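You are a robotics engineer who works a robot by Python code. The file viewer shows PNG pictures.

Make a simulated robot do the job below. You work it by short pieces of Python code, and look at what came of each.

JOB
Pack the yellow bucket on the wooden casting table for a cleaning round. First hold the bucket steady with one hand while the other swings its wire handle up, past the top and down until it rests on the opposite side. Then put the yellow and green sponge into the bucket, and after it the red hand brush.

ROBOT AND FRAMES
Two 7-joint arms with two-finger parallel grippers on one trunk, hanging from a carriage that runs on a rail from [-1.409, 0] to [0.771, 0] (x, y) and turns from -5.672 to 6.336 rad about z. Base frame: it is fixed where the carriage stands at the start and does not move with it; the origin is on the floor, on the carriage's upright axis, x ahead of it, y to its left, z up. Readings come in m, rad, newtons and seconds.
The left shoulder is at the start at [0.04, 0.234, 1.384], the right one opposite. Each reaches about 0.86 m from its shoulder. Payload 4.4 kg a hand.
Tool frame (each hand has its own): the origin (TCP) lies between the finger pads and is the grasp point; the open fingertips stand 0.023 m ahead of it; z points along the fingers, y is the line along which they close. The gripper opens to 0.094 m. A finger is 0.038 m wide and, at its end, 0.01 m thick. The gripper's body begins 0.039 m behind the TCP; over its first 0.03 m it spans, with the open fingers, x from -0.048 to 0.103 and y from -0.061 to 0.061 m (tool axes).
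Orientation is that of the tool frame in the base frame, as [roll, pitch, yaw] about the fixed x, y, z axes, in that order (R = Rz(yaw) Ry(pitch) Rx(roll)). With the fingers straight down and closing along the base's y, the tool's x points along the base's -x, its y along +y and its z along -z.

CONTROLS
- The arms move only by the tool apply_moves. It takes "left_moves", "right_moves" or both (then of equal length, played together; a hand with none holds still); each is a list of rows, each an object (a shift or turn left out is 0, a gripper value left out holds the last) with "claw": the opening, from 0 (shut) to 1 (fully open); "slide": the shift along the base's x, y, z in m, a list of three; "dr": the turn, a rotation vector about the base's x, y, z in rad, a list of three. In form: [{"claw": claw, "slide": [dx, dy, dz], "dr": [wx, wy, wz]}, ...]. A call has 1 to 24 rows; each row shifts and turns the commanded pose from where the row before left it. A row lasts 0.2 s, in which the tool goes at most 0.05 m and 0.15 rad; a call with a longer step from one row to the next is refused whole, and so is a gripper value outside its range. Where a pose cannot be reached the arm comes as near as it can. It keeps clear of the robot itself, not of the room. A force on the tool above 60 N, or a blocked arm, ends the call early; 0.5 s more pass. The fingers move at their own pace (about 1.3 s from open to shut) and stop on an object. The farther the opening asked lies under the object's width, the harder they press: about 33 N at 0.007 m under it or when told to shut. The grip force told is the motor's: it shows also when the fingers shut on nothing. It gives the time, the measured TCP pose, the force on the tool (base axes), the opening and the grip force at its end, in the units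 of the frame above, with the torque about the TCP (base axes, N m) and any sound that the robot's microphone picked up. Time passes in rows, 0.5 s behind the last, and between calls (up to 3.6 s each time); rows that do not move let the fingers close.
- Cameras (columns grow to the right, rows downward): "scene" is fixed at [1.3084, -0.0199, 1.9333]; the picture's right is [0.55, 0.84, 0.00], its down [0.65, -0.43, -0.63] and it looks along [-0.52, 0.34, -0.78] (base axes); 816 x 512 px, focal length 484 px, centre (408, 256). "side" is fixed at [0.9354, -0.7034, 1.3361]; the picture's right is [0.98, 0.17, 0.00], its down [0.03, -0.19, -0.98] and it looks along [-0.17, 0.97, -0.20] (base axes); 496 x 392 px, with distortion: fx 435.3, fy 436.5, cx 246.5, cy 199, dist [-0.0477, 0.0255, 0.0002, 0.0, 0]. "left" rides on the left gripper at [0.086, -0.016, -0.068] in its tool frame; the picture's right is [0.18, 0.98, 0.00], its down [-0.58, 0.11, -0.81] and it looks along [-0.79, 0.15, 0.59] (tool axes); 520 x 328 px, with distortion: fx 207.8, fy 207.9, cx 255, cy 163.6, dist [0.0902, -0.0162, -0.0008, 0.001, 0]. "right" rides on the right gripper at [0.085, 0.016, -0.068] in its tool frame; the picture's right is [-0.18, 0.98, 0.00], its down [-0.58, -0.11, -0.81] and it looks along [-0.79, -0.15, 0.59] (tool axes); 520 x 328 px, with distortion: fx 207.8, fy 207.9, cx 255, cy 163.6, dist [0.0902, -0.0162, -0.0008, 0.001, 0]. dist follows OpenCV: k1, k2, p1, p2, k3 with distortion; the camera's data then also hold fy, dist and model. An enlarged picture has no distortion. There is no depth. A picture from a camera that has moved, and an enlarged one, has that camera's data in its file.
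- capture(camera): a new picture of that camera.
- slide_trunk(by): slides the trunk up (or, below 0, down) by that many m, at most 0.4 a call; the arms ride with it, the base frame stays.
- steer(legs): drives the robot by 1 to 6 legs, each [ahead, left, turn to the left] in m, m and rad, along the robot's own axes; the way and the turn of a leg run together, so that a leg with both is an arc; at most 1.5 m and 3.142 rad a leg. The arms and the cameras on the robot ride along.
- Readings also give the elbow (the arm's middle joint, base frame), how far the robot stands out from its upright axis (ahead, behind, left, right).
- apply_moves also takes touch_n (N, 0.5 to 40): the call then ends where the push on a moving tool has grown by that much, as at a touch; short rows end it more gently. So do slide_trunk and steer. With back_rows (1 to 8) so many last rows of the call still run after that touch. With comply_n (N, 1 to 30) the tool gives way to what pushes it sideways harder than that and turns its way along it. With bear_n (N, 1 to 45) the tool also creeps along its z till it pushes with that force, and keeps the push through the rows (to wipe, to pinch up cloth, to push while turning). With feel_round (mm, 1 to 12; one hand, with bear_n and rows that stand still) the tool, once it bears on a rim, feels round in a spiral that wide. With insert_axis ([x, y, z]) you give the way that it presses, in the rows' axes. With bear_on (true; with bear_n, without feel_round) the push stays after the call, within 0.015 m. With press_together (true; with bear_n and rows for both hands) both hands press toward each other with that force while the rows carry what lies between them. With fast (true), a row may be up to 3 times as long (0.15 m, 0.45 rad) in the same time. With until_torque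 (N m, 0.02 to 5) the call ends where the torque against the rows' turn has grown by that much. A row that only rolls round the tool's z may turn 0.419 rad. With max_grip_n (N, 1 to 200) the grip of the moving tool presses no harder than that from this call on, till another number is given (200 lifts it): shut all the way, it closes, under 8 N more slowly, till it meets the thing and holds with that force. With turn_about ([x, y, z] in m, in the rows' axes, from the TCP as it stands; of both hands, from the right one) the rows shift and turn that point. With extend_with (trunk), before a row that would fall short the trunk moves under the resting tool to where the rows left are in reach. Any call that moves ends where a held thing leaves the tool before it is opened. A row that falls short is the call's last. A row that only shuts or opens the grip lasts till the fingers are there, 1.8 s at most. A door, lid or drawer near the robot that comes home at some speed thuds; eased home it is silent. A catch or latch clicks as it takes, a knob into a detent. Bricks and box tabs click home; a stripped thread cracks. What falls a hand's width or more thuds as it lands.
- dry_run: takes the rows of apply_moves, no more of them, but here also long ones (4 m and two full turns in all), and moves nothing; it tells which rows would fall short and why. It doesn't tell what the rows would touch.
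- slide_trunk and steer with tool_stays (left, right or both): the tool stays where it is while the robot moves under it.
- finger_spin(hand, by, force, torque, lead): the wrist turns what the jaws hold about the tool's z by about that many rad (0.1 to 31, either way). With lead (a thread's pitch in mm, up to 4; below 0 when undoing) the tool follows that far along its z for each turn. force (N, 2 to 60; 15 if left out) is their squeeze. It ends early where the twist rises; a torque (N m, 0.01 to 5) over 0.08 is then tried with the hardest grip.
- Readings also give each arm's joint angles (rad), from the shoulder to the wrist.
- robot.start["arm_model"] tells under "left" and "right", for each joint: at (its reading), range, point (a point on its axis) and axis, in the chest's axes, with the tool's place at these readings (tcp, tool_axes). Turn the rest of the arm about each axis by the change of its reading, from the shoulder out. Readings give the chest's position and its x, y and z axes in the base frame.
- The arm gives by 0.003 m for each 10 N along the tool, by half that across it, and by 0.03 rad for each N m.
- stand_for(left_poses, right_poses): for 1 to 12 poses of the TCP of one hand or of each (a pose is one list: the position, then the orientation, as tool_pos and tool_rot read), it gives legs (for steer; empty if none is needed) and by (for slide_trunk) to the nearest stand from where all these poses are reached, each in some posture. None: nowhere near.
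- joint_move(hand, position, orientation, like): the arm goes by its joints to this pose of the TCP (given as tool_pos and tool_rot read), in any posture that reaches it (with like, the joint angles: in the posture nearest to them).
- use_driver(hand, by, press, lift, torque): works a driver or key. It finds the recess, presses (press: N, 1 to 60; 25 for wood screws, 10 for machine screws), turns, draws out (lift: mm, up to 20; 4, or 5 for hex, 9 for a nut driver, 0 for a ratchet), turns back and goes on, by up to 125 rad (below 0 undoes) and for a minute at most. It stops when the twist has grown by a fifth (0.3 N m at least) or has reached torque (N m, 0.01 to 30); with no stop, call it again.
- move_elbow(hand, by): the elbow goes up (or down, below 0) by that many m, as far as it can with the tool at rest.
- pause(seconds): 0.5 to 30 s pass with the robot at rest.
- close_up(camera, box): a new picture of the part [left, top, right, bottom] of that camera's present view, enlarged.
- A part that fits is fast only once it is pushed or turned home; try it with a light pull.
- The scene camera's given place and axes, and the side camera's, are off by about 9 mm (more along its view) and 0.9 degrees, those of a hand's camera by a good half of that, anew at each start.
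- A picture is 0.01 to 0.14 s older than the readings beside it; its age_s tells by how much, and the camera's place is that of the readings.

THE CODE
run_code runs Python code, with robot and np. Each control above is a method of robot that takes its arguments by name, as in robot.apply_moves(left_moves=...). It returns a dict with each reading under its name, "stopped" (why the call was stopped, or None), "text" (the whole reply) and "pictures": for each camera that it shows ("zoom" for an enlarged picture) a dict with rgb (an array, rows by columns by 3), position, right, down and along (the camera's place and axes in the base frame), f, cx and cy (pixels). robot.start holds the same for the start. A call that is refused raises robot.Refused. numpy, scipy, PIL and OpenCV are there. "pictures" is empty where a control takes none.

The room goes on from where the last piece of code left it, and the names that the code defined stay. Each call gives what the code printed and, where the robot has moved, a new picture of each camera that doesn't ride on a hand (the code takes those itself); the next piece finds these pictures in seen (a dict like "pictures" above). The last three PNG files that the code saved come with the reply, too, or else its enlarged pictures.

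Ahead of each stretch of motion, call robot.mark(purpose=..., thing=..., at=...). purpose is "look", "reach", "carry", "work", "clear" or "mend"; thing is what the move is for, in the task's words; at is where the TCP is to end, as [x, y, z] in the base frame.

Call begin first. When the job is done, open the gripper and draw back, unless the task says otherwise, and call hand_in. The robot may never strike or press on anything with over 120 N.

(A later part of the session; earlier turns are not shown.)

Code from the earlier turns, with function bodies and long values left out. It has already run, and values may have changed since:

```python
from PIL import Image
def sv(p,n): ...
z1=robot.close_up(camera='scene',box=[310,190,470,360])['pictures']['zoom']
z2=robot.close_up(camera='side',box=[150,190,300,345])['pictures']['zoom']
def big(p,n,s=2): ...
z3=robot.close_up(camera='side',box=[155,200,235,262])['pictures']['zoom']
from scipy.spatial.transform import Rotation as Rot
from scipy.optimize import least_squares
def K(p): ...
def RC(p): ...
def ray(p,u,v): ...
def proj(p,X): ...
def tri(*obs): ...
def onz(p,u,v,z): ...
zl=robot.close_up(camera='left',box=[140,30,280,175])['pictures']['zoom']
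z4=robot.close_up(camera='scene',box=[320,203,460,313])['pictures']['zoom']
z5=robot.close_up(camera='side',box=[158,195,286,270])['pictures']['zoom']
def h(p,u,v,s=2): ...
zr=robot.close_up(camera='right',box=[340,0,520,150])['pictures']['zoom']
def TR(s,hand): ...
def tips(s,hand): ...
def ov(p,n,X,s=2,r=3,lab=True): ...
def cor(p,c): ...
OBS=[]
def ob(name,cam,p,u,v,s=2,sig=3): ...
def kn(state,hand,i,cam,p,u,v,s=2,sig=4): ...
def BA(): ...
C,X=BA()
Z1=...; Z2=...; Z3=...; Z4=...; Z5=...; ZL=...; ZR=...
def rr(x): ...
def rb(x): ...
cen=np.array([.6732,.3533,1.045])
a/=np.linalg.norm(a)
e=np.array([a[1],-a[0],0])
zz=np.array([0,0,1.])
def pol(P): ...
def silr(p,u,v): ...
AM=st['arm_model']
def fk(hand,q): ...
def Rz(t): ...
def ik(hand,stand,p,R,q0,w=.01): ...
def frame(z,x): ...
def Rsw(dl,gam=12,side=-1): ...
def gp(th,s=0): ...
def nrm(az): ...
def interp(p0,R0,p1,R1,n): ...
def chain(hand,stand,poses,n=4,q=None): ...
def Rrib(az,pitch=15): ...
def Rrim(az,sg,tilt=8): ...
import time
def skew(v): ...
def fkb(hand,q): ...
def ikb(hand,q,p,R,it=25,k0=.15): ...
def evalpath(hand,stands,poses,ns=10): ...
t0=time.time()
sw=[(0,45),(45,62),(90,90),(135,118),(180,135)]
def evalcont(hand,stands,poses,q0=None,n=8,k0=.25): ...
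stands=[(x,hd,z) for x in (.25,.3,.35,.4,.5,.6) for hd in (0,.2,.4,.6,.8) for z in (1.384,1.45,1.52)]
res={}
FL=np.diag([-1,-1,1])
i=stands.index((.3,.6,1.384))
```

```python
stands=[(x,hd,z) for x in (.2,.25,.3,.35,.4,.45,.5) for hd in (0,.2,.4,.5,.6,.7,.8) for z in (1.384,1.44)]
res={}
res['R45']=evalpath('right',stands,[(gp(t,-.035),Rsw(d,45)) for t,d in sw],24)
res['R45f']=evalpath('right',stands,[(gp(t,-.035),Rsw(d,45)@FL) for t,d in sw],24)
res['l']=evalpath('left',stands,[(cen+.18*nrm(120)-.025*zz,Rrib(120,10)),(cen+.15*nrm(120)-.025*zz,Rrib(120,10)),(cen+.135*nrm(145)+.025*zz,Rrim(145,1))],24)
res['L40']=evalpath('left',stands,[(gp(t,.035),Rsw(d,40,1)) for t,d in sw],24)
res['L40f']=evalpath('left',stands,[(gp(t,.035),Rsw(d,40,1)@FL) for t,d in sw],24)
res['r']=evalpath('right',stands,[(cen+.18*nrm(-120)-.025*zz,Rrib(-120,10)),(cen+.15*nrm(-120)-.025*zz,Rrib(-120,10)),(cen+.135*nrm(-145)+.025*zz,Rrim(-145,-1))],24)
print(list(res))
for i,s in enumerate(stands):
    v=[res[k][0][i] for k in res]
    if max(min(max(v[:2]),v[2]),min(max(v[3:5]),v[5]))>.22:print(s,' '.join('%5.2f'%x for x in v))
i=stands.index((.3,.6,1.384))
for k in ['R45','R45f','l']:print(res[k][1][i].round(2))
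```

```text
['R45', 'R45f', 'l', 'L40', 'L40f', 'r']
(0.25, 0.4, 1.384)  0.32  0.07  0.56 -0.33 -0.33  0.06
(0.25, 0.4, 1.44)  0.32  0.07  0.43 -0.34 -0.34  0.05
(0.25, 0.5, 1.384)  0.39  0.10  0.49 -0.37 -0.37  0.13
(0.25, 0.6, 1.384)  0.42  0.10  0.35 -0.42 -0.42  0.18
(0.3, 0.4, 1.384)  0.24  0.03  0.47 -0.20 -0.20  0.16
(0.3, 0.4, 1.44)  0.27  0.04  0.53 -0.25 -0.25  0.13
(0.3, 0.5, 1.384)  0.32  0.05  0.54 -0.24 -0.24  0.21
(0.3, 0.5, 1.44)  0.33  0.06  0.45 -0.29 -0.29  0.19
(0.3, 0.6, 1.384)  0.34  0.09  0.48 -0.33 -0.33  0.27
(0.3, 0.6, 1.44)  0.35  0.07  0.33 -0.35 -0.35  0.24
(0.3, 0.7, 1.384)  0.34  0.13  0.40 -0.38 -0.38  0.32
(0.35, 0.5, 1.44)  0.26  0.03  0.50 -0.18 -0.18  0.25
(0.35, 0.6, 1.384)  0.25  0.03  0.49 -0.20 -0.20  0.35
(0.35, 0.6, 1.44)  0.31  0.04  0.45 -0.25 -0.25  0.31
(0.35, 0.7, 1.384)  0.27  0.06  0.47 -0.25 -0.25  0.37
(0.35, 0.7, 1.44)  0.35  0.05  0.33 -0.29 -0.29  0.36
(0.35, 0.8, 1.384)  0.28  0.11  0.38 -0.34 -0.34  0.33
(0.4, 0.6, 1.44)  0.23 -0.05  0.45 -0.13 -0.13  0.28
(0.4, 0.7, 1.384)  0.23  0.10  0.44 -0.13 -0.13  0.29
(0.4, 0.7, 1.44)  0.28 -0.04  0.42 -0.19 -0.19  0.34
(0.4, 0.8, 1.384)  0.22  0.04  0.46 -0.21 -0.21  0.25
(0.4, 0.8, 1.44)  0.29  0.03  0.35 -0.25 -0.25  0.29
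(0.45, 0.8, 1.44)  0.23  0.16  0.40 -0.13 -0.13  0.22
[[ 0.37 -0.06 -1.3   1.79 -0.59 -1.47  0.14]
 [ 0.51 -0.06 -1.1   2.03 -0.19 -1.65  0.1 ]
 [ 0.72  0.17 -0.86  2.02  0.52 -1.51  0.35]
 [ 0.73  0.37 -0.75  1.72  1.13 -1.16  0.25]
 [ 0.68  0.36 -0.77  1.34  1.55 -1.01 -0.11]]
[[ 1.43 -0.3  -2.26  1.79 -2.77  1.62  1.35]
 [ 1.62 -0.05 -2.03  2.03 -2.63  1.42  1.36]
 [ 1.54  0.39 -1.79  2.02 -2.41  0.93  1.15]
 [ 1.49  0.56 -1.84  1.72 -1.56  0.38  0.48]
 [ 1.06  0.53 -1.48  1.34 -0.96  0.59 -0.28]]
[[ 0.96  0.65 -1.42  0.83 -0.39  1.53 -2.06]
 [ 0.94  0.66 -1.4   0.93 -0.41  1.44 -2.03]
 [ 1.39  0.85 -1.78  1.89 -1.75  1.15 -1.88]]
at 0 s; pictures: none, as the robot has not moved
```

```python
robot.mark(purpose='reach',thing='yellow bucket',at=[0.79,0.37,1.346])
S=robot.steer(legs=[[0.30,0,0],[0,0,0.66]]);print(S['text'])
```

```text
time_s: 3.6
left_tool_pos: [0.3153, 0.5695, 1.3715]
left_tool_rot: [-3.139, 0.003, -2.496]
left_wrist_force: [0.5, 0.5, 0.1]
left_wrist_torque: [0.03, 0.01, 0.02]
left_width: 0.094
left_grip_force: 0.1
left_joint angles: [0.08, 1.885, 0.159, 2.087, 1.962, -1.614, 0.538]
left_elbow: [-0.0054, 0.5067, 1.506]
right_tool_pos: [0.8012, 0.3674, 1.3463]
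right_tool_rot: [-3.14, 0.0, -2.496]
right_wrist_force: [-0.4, -0.2, -0.5]
right_wrist_torque: [-0.04, -0.01, 0.0]
right_width: 0.0937
right_grip_force: 0.1
right_joint angles: [1.67, 0.115, -1.351, 1.061, -1.599, 1.822, -2.189]
right_elbow: [0.7795, 0.0491, 1.4279]
trunk travel left (down, up): [-0.521, 0.249]
robot x, y, heading: [0.2978, 0.0001, 0.643]
stands out: [0.675, 0.094, 0.669, 0.325]
chest position: [0.3, 0.001, 1.3845]
chest axes: [[0.7985, 0.6021, -0.0002], [-0.6021, 0.7985, 0.0003], [0.0003, -0.0002, 1.0]]
at 4 s; pictures: scene, side
```

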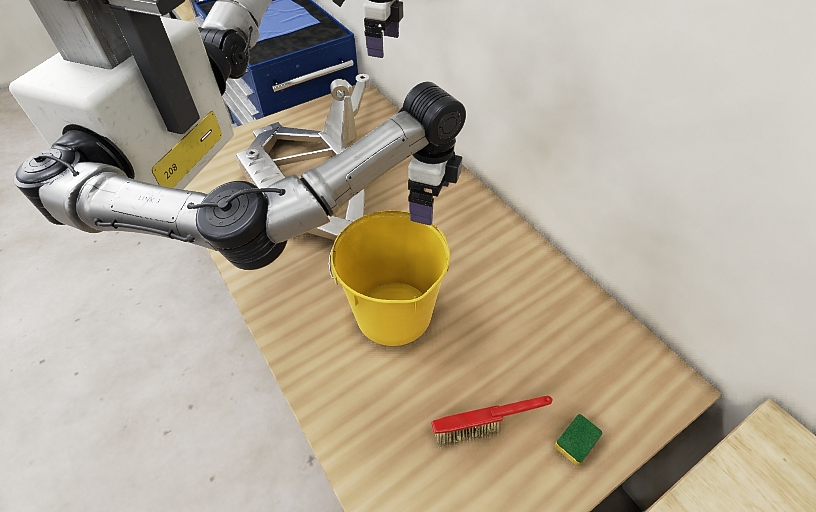

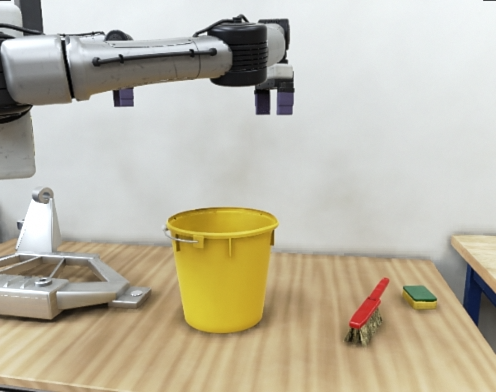

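```python
def longrows(p,R,poses):
    rows=[]
    for P,Q in poses:
        rows.append(dict(slide=(P-p).tolist(),dr=Rot.from_matrix(Q@R.T).as_rotvec().tolist()));p,R=P,Q
    return rows
def dry(hand,poses):
    try:
        r=robot.dry_run(**{hand+'_moves':longrows(*TR(S,hand),poses)});print(hand,r['text'])
    except robot.Refused as ex: print('refused',ex)
dry('left',[(cen+.19*nrm(120)-.025*zz,Rrib(120,10)),(cen+.15*nrm(120)-.025*zz,Rrib(120,10)),(cen+.135*nrm(145)+.06*zz,Rrim(145,1))])
for gs in [(45,45,45,45,45),(45,45,30,20,15),(30,30,30,30,30)]:
    for F in (np.eye(3),FL):
        print(gs,F[0,0]);dry('right',[(gp(t,-.035),Rsw(d,g)@F) for (t,d),g in zip(sw,gs)])
S1=S
L1=robot.capture(camera='left')['pictures']['left']; R1=robot.capture(camera='right')['pictures']['right']
Image.fromarray(np.vstack([L1['rgb'],R1['rgb']]).astype(np.uint8)).resize((1040,1312),Image.LANCZOS).save('lr.png')
f4=robot.close_up(camera='scene',box=[385,170,475,230])['pictures']['zoom']; ov(cor(f4,C['scene']),'f4.png',tips(S,'right'))
f5=robot.close_up(camera='side',box=[235,62,318,127])['pictures']['zoom']; ov(cor(f5,C['side']),'f5.png',tips(S,'right'))
```

```text
left left hand would fall short: row 1, 2, 3 (row 1: joint 1, 5 at its end (1 is at the shoulder); short by 0.189 m and 0.75 rad; another posture of the arm reaches the last pose; with extend_with the robot looks for a place from which the rows are in reach)
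(45, 45, 45, 45, 45) 1.0
right every row is in reach
(45, 45, 45, 45, 45) -1
right every row is in reach
(45, 45, 30, 20, 15) 1.0
right right hand would fall short: row 5 (row 5: joint 7 at its end (1 is at the shoulder); short by 0.073 m and 0.209 rad; another posture of the arm reaches the last pose; with extend_with the robot looks for a place from which the rows are in reach)
(45, 45, 30, 20, 15) -1
right every row is in reach
(30, 30, 30, 30, 30) 1.0
right right hand would fall short: row 5 (row 5: joint 7 at its end (1 is at the shoulder); short by 0.06 m and 0.175 rad; another posture of the arm reaches the last pose; with extend_with the robot looks for a place from which the rows are in reach)
(30, 30, 30, 30, 30) -1
right every row is in reach
at 4 s; pictures: scene, side, lr.png, f4.png, f5.png
```

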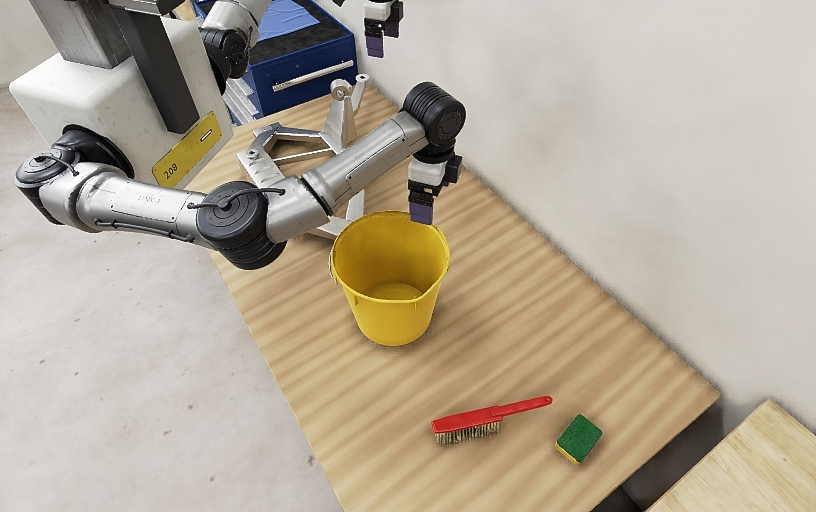

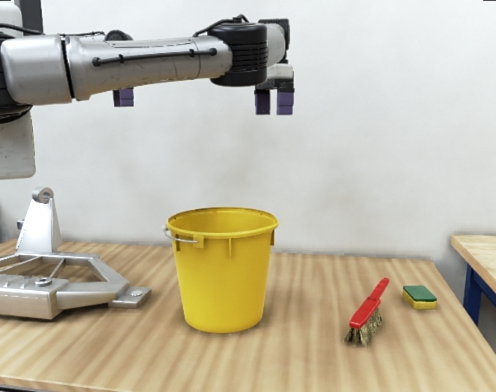

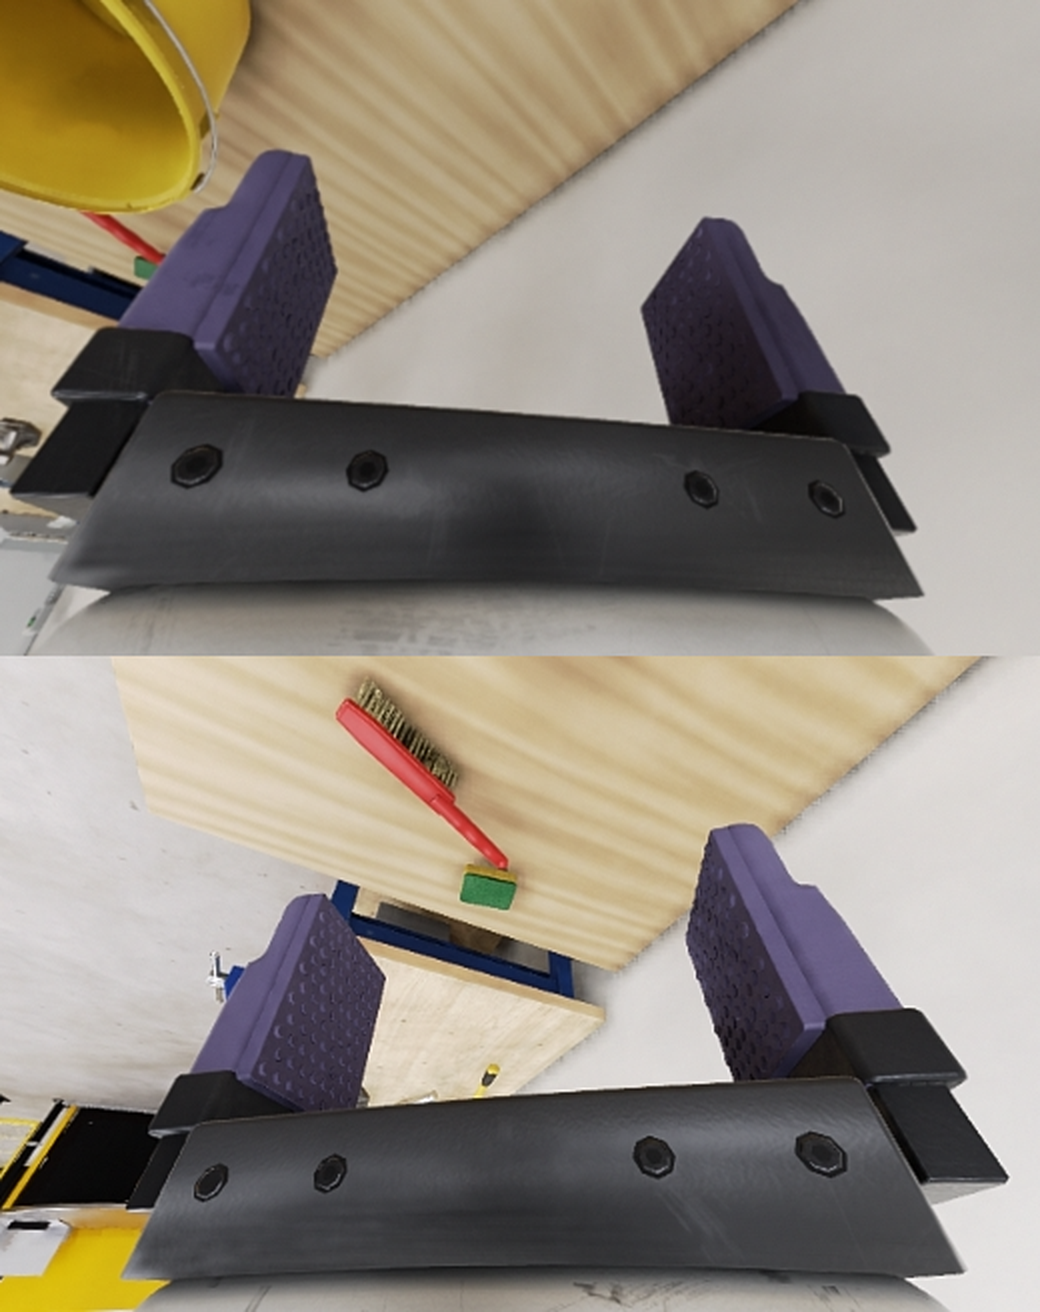

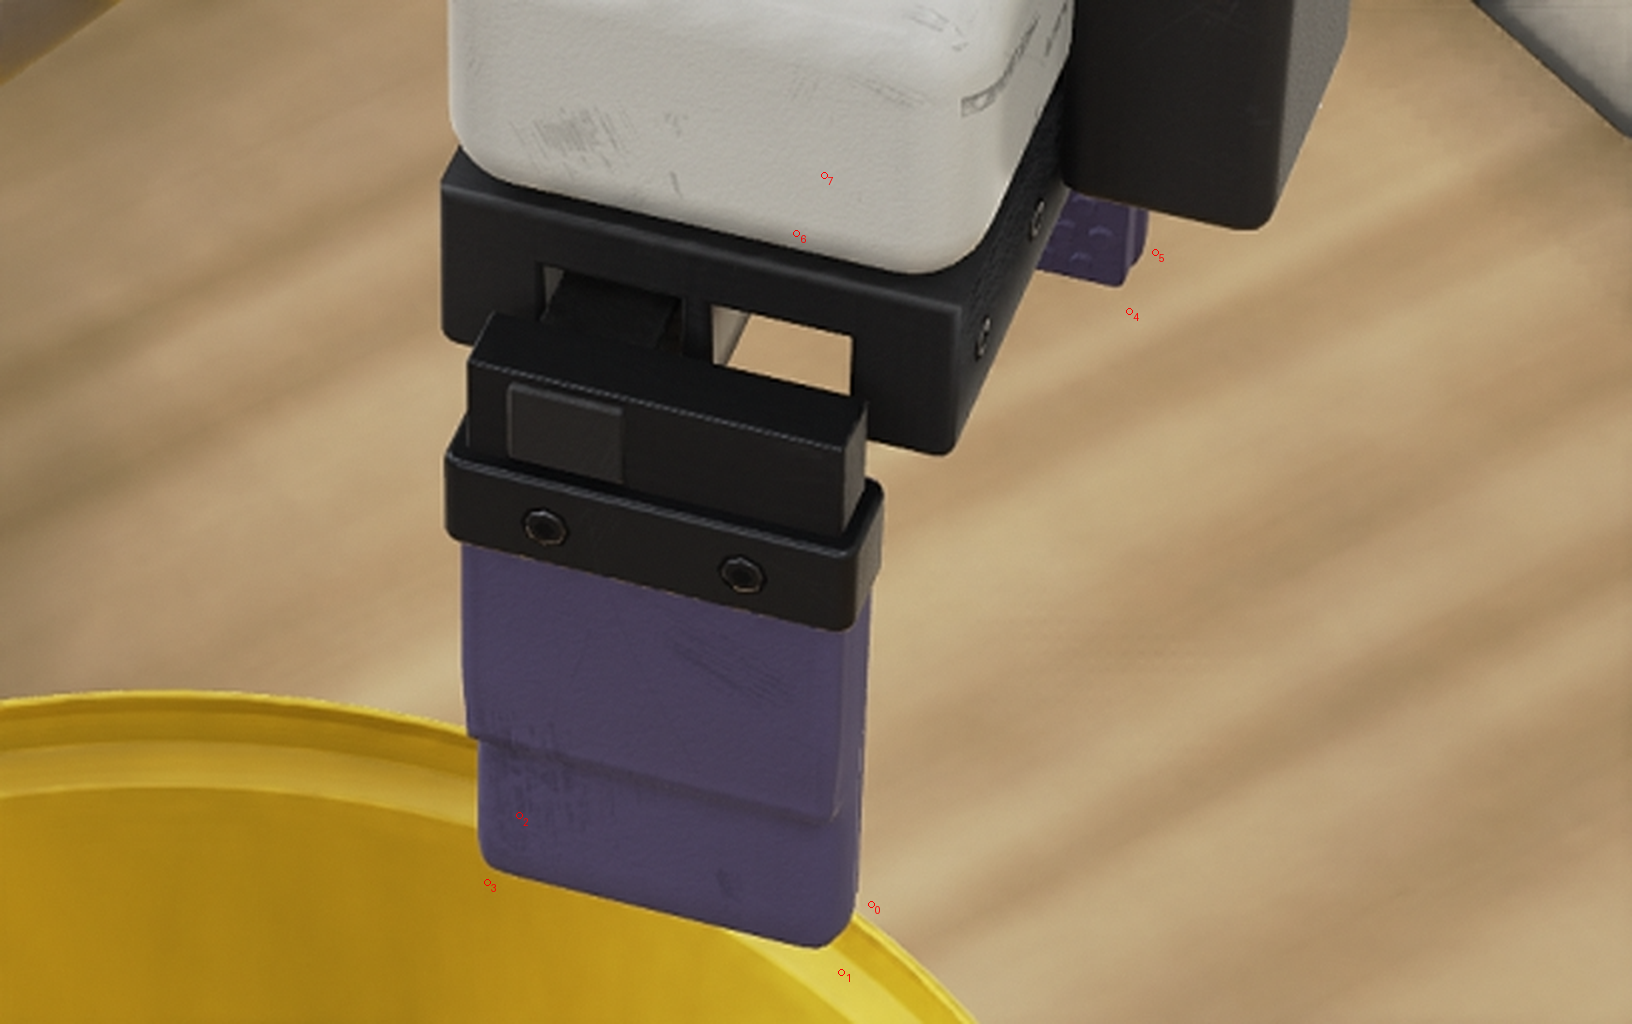

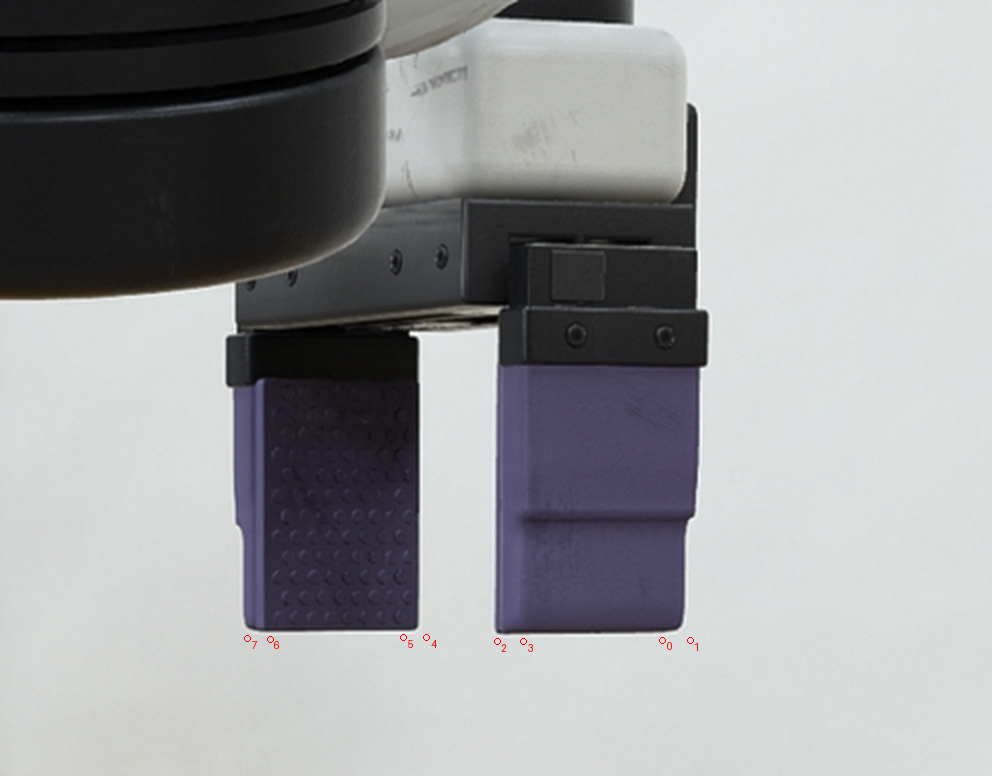

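```python
for q in [('right',4,'scene',f4,1122,287),('right',2,'side',f5,497,632),('right',6,'side',f5,266,630),('right',4,'side',f5,419,628)]: kn(S1,*q)
zl1=robot.close_up(camera='left',box=[0,10,150,125])['pictures']['zoom']; ov(cor(zl1,C['left']),'a1.png',[cen+.138*nrm(120)-.037*zz,cen+.144*a,X['C']])
zr1=robot.close_up(camera='right',box=[150,0,290,135])['pictures']['zoom']; ov(cor(zr1,C['right']),'a2.png',[X[n] for n in ['bn1','bn2','hb','hole','s1','s2','s3','s4']],3)
```

```text
at 4 s; pictures: a1.png, a2.png
```

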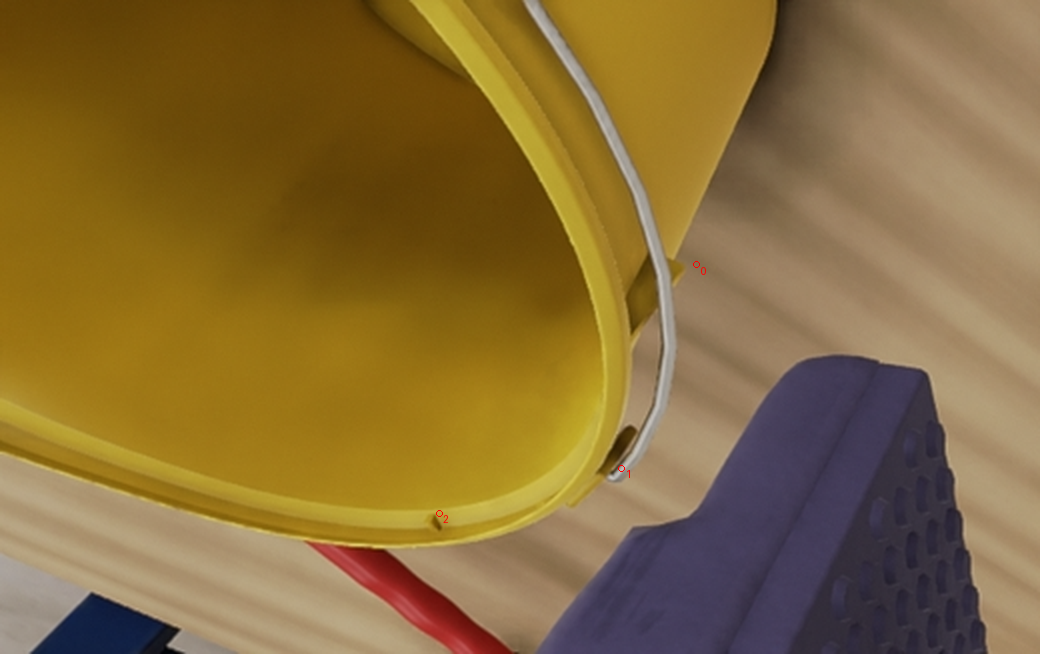

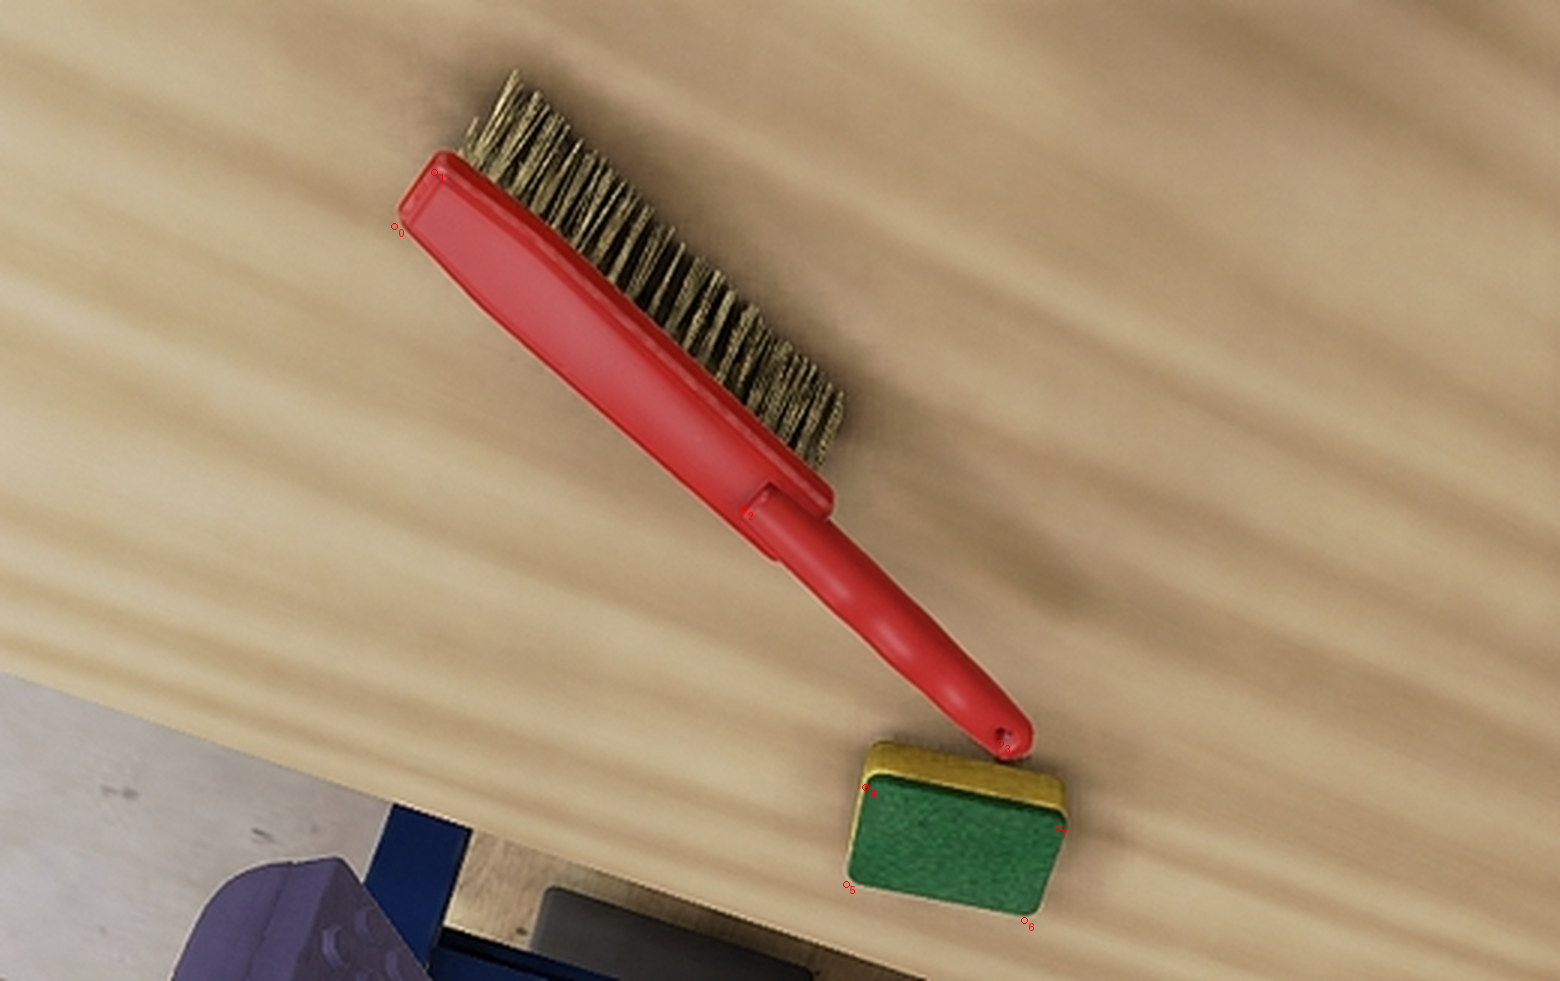

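```python
OBS[:]=[o for o in OBS if o[0]!='S']
for q in [('ribB','left',zl1,685,268),('ribB','left',zl,688,357,2,5),('pivF','left',zl1,610,477),('pivF','left',zl,698,497,2,4),('C','left',zl1,437,521),
('bn1','right',zr1,405,222,3,6),('bn2','right',zr1,444,168,3,6),('hb','right',zr1,752,505,3,6),('hole','right',zr1,1005,738,3,4),
('s1','right',zr1,871,783,3,5),('s2','right',zr1,851,879,3,5),('s3','right',zr1,1033,911,3,5),('s4','right',zr1,1064,822,3,5)]: ob(*q)
C,X=BA()
```

```text
{'scene': array([-0.0112,  0.003 , -0.0101,  0.0062, -0.0073,  0.0011]), 'side': array([ 0.0034,  0.0069, -0.0057, -0.0067,  0.0018,  0.0047]), 'left': array([-0.0057,  0.0036, -0.0084,  0.0008,  0.0013,  0.0056]), 'right': array([-0.0019,  0.0076, -0.0038, -0.0012, -0.0044,  0.0052])} [-0.0005  0.0011 -0.0002]
[-1.   0.3 -0.9  1.  -1.2  0.1  0.3  0.6 -0.5 -1.1  0.3  0.5 -0.9  0.6
 -1.3  0.2  0.4  0.9 -0.3  1.2 -0.6 -0.3 -1.2  0.9 -0.5  1.1 -0.2  0.4
 -0.3  0.3 -0.4  0.3  0.  -0.2 -0.6 -0.1 -0.2 -0.7  0.3 -0.1 -0.1 -0.2
 -0.1  0.   0.1 -0.6  0.3  0.2  0.2 -0.2  1.1  0.3 -0.2 -0.2 -0.4  0.
 -0.3  0.2  0.2 -0.1  0.2 -0.2 -0.6 -0.   0.5  0.5  0.   0.2  0.1  0.1
  0.2  0.   0.  -0.1 -0.  -0.4 -0.5  0.4  0.7  0.3  0.3 -0.  -0.   0.1
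  0.  -0.3 -0.5  0.6  0.4 -0.  -0.1  0.1  0.1  0.3  0.1 -0.1 -0.4 -1.1
 -0.4 -0.   0.2 -0.1 -0.1  0.   0.1  0.4  0.9 -0.8 -0.5 -0.3 -0.8  0.2
  0.1 -0.1 -0.1  0.1 -0.   0.1 -0.  -0.1 -0.3  0.6  0.  -0.   0.1 -0.
 -0.1  0.  -0.2 -0.2  0.4  0.1  0.1 -0.4  0.1 -0.2  0.1  0.   0.1 -0.2
 -0.1  0.  -0.   0.   0.1  0.1 -0.2  0.   0.5  0.2 -0.2 -0.1 -0.1 -0.1
 -0.2 -0.2 -0.2  0.2 -0.   0.1 -0.2  0.1 -0.1 -0.2  0.6 -0.1  0.1]
A [0.539  0.3731 1.0536] [0.0014 0.0015 0.0018]
B [0.6237 0.4777 1.0538] [0.0012 0.0016 0.0017]
C [0.7569 0.4554 1.0545] [0.001  0.0013 0.0017]
bn1 [1.017  0.2423 0.8578] [0.0013 0.0015 0.0022]
bn2 [0.996  0.2508 0.8569] [0.0013 0.0015 0.0022]
hb [1.0559 0.3701 0.8652] [0.0012 0.0015 0.0019]
hole [1.1035 0.4938 0.8721] [0.0011 0.0017 0.0019]
piv [0.6498 0.2104 1.0441] [0.0009 0.001  0.0015]
pivF [0.6838 0.4933 1.0577] [0.0145 0.0015 0.0127]
rib1 [0.7217 0.2232 1.0062] [0.0008 0.001  0.0016]
ribB [0.6337 0.4788 0.9965] [0.0154 0.0018 0.0177]
ribS [0.8083 0.33   1.0063] [0.0009 0.0012 0.0016]
s1 [1.1816 0.4624 0.8303] [0.0016 0.0021 0.0026]
s2 [1.2404 0.4748 0.8298] [0.0016 0.0022 0.0027]
s2b [1.2412 0.4764 0.7982] [0.0017 0.0028 0.0033]
s3 [1.2234 0.563  0.8292] [0.0017 0.0025 0.003 ]
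s4 [1.1643 0.5509 0.8302] [0.0016 0.0024 0.0027]
at 4 s; pictures: none, as the robot has not moved
```

```python
def refit():
    global Z4,Z5,ZL,ZR,Z1,Z2,Z3,cen,a,e
    Z4,Z5,ZL,ZR,Z1,Z2,Z3=cor(z4,C['scene']),cor(z5,C['side']),cor(zl,C['left']),cor(zr,C['right']),cor(z1,C['scene']),cor(z2,C['side']),cor(z3,C['side'])
    rim=[h(Z4,*q) for q in [(830,71),(600,111),(420,213),(310,353),(281,500),(1050,108),(1250,229),(1350,390),(330,672),(450,795),(600,868)]]+[h(Z5,*q) for q in [(500,190),(300,203),(150,240),(78,300),(700,200),(860,236),(300,382),(450,391),(150,353)]]
    bot=[h(Z1,*q,1) for q in [(420,470),(370,461),(335,440),(470,459),(505,435)]]+[h(Z2,*q,1) for q in [(245,357),(200,353),(165,341),(290,351),(325,336)]]
    for n,L,z in(('rim',rim,1.07),('bot',bot,.8)):
        print(n,least_squares(lambda x:[np.linalg.norm(onz(*o,x[2])[:2]-x[:2])-x[3] for o in L],[.67,.35,z,.13]).x)
    print('mid piv',(X['piv']+X['pivF'])/2,X['pivF']-X['piv'],'mid rib',(X['rib1']+X['ribB'])/2,X['ribB']-X['rib1'])
refit()
def tochest(S):
    return np.array(S['chest axes']).T,np.array(S['chest position'])
stand=(.3,.646,1.3845)
Ppre=cen+.21*nrm(120)-.01*zz
for q0 in ([1.3,.75,-1.9,.9,2.45,-1.4,1.2],[1.0,.7,-1.5,.9,2.6,-1.4,1.1],[1.5,.8,-2.2,.9,2.2,-1.4,1.3]):
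    q,er,J=ik('left',stand,Ppre,Rrib(120,12),np.array(q0));print(q,er,J[3])
    q2,er,J=ik('left',stand,cen+.15*nrm(120)-.03*zz,Rrib(120,10),q);print('   ',q2,er,J[3])
q,er,J=ik('left',stand,Ppre,Rrib(120,12),np.array([1.3,.75,-1.9,.9,2.45,-1.4,1.2]));qL=q
B,o=tochest(S);qs=np.array(S['left_joint angles'])
for k in np.linspace(0,1,11):
    t,R,P=fk('left',qs+(q-qs)*k);print(B@t+o,B@R[:,2],B@P[5]+o,B@P[3]+o)
```

```text
rim [0.6712 0.3518 1.0646 0.1356]
bot [0.6721 0.3519 0.8006 0.1036]
mid piv [0.6668 0.3518 1.0509] [0.034  0.2829 0.0136] mid rib [0.6777 0.351  1.0014] [-0.088   0.2556 -0.0097]
[ 1.0647  0.5895 -1.5602  0.7024  2.8123 -1.6068  1.054 ] 0.0001820033442266164 [0.3109 0.5299 1.2255]
    [ 1.0075  0.5708 -1.5338  0.8389  2.8123 -1.4659  1.0666] 7.235884222938007e-05 [0.3096 0.5211 1.2082]
[ 1.023   0.5869 -1.4342  0.7024  2.713  -1.6216  1.091 ] 0.00015526676961127975 [0.3076 0.5266 1.2168]
    [ 0.9669  0.5677 -1.4282  0.8389  2.7273 -1.4802  1.1034] 7.303976705467577e-05 [0.3059 0.5174 1.1994]
[ 1.0648  0.5895 -1.5602  0.7025  2.8123 -1.6068  1.0541] 0.00021792670818195233 [0.3109 0.5299 1.2255]
    [ 1.0075  0.5708 -1.5338  0.8389  2.8123 -1.4659  1.0666] 7.225606588959647e-05 [0.3096 0.5211 1.2082]
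[0.3144 0.572  1.3724] [ 0.0038  0.0008 -1.    ] [0.3139 0.5718 1.5344] [-0.0058  0.5081  1.5072]
[0.3043 0.5991 1.3357] [ 0.106  -0.221  -0.9695] [0.2872 0.6349 1.4928] [-0.0159  0.5174  1.4575]
[0.3045 0.6186 1.2916] [ 0.2135 -0.4172 -0.8834] [0.2699 0.6862 1.4347] [-0.0141  0.5264  1.4074]
[0.3162 0.6298 1.2432] [ 0.3062 -0.5778 -0.7566] [0.2667 0.7234 1.3658] [-0.0004  0.5347  1.3593]
[0.3394 0.6326 1.1943] [ 0.3726 -0.6996 -0.6097] [0.2791 0.746  1.2931] [0.0244 0.5421 1.3157]
[0.3726 0.6276 1.1482] [ 0.41   -0.7852 -0.4642] [0.3062 0.7548 1.2234] [0.0591 0.5478 1.2785]
[0.4131 0.616  1.1077] [ 0.4219 -0.8413 -0.338 ] [0.3448 0.7523 1.1625] [0.1018 0.5514 1.2493]
[0.4582 0.5998 1.0748] [ 0.4151 -0.8764 -0.2442] [0.391  0.7418 1.1144] [0.1506 0.552  1.2291]
[0.5051 0.5817 1.051 ] [ 0.3965 -0.8982 -0.1901] [0.4409 0.7272 1.0818] [0.2031 0.5492 1.2186]
[0.5523 0.5646 1.0373] [ 0.3715 -0.9112 -0.1785] [0.4921 0.7123 1.0662] [0.2573 0.5423 1.2176]
[0.5991 0.5509 1.035 ] [ 0.3446 -0.9154 -0.2082] [0.5433 0.6992 1.0687] [0.3108 0.5309 1.2255]
at 4 s; pictures: none, as the robot has not moved
```

```python
cen=np.array([.6722,.3522,1.0438])
def eul(R):return Rot.from_matrix(R).as_euler('xyz').tolist()
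def PZ(az,r,z):P=cen+r*nrm(az);P[2]=z;return P
Ppre=PZ(120,.20,1.022)
q,er,J=ik('left',stand,Ppre,Rrib(120,10),np.array([.95,.57,-1.25,.75,2.55,-1.6,1.15]));print(q,er,J[3])
robot.mark(purpose='reach',thing='yellow bucket',at=PZ(120,.154,1.016).tolist())
S=robot.joint_move(hand='left',position=Ppre.tolist(),orientation=eul(Rrib(120,10)),like=q.tolist());print(S['text'])
S2=S
L2=robot.capture(camera='left')['pictures']['left'];ov(cor(L2,C['left']),'l.png',[PZ(120,.138,1.0062),cen+.144*a,PZ(120,.128,1.031)])
```

```text
[ 0.9376  0.5424 -1.2361  0.6644  2.577  -1.6634  1.1174] 6.0262808343289006e-05 [0.3109 0.5121 1.194 ]
time_s: 7.1
left_tool_pos: [0.6022, 0.539, 1.0223]
left_tool_rot: [3.139, -1.395, -1.21]
left_wrist_force: [-0.6, -0.2, -0.1]
left_wrist_torque: [0.01, -0.01, 0.0]
left_width: 0.094
left_grip_force: 0.1
left_joint angles: [0.937, 0.539, -1.227, 0.661, 2.567, -1.667, 1.121]
left_elbow: [0.3109, 0.5118, 1.1934]
right_tool_pos: [0.8013, 0.3664, 1.3461]
right_tool_rot: [3.141, 0.0, -2.496]
right_wrist_force: [0.8, 0.1, 0.0]
right_wrist_torque: [-0.01, 0.0, 0.02]
right_width: 0.0937
right_grip_force: 0.0
right_joint angles: [1.67, 0.117, -1.349, 1.063, -1.597, 1.822, -2.189]
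right_elbow: [0.7795, 0.0491, 1.4279]
trunk travel left (down, up): [-0.521, 0.249]
robot x, y, heading: [0.2978, 0.0001, 0.643]
stands out: [0.675, 0.094, 0.481, 0.326]
chest position: [0.3002, 0.0009, 1.3846]
chest axes: [[0.7989, 0.6015, 0.0], [-0.6015, 0.7989, 0.0001], [0.0001, 0.0, 1.0]]
at 7 s; pictures: scene, side, l.png
```

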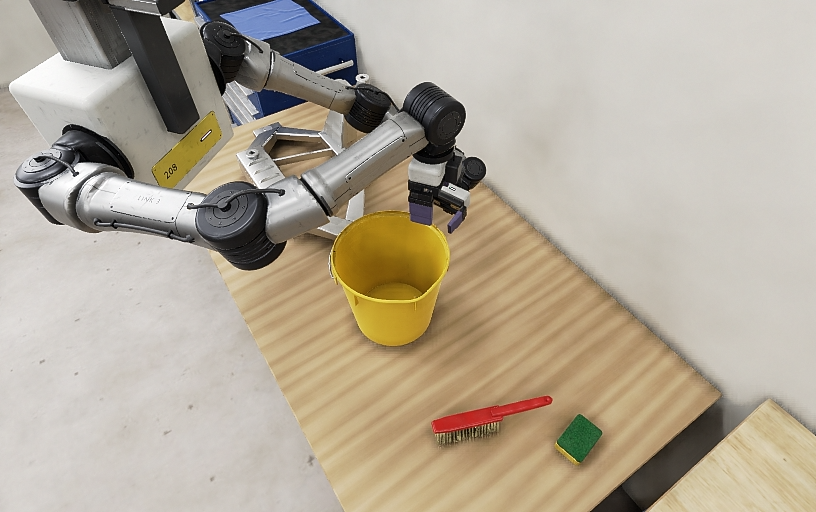

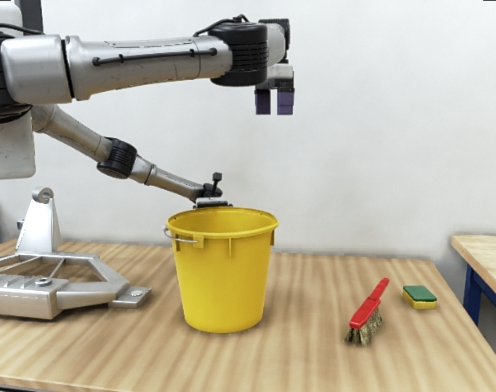

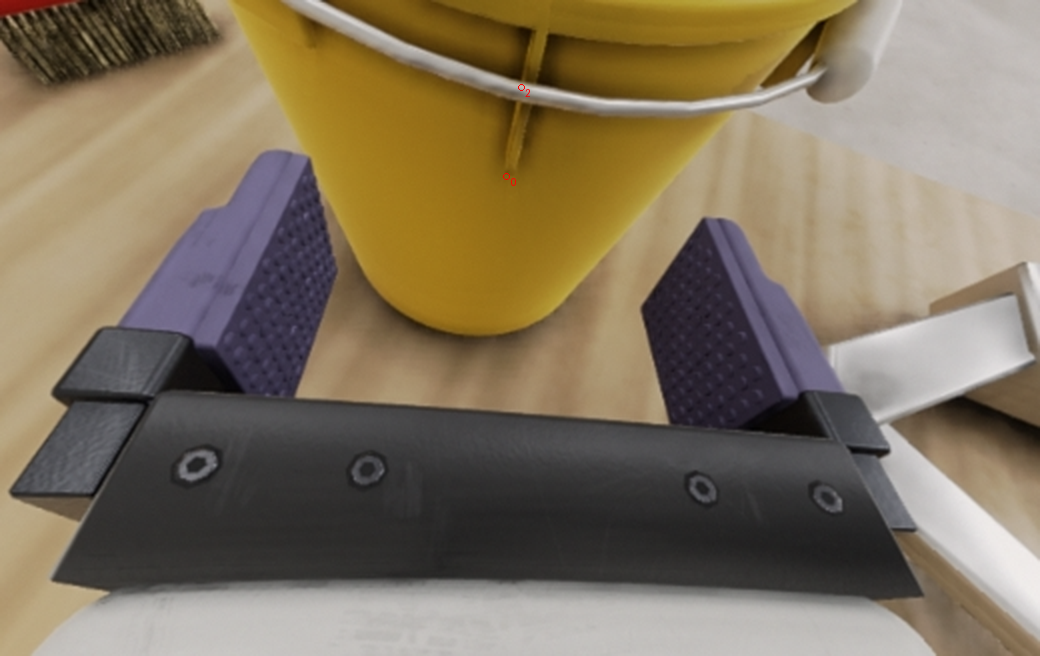

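```python
def wire(th,R=.146,n=19):
    t=np.radians(th);u=-np.cos(t)*e+np.sin(t)*zz
    return np.array([cen+R*(np.cos(f)*a+np.sin(f)*u) for f in np.linspace(0,np.pi,n)])
zl2=robot.close_up(camera='left',box=[180,0,350,110])['pictures']['zoom']; ov(cor(zl2,C['left']),'a1.png',np.r_[[PZ(120,.138,1.0062),PZ(120,.1268,1.0062),PZ(120,.138,1.05)],wire(-2)])
zl3=robot.close_up(camera='left',box=[320,0,480,100])['pictures']['zoom']; ov(cor(zl3,C['left']),'a2.png',np.r_[[gp(-2,.0435)],wire(-2)])
f6=robot.close_up(camera='scene',box=[415,185,495,240])['pictures']['zoom']; ov(cor(f6,C['scene']),'f4.png',tips(S,'left'),1)
```

```text
at 7 s; pictures: a1.png, a2.png, f4.png
```

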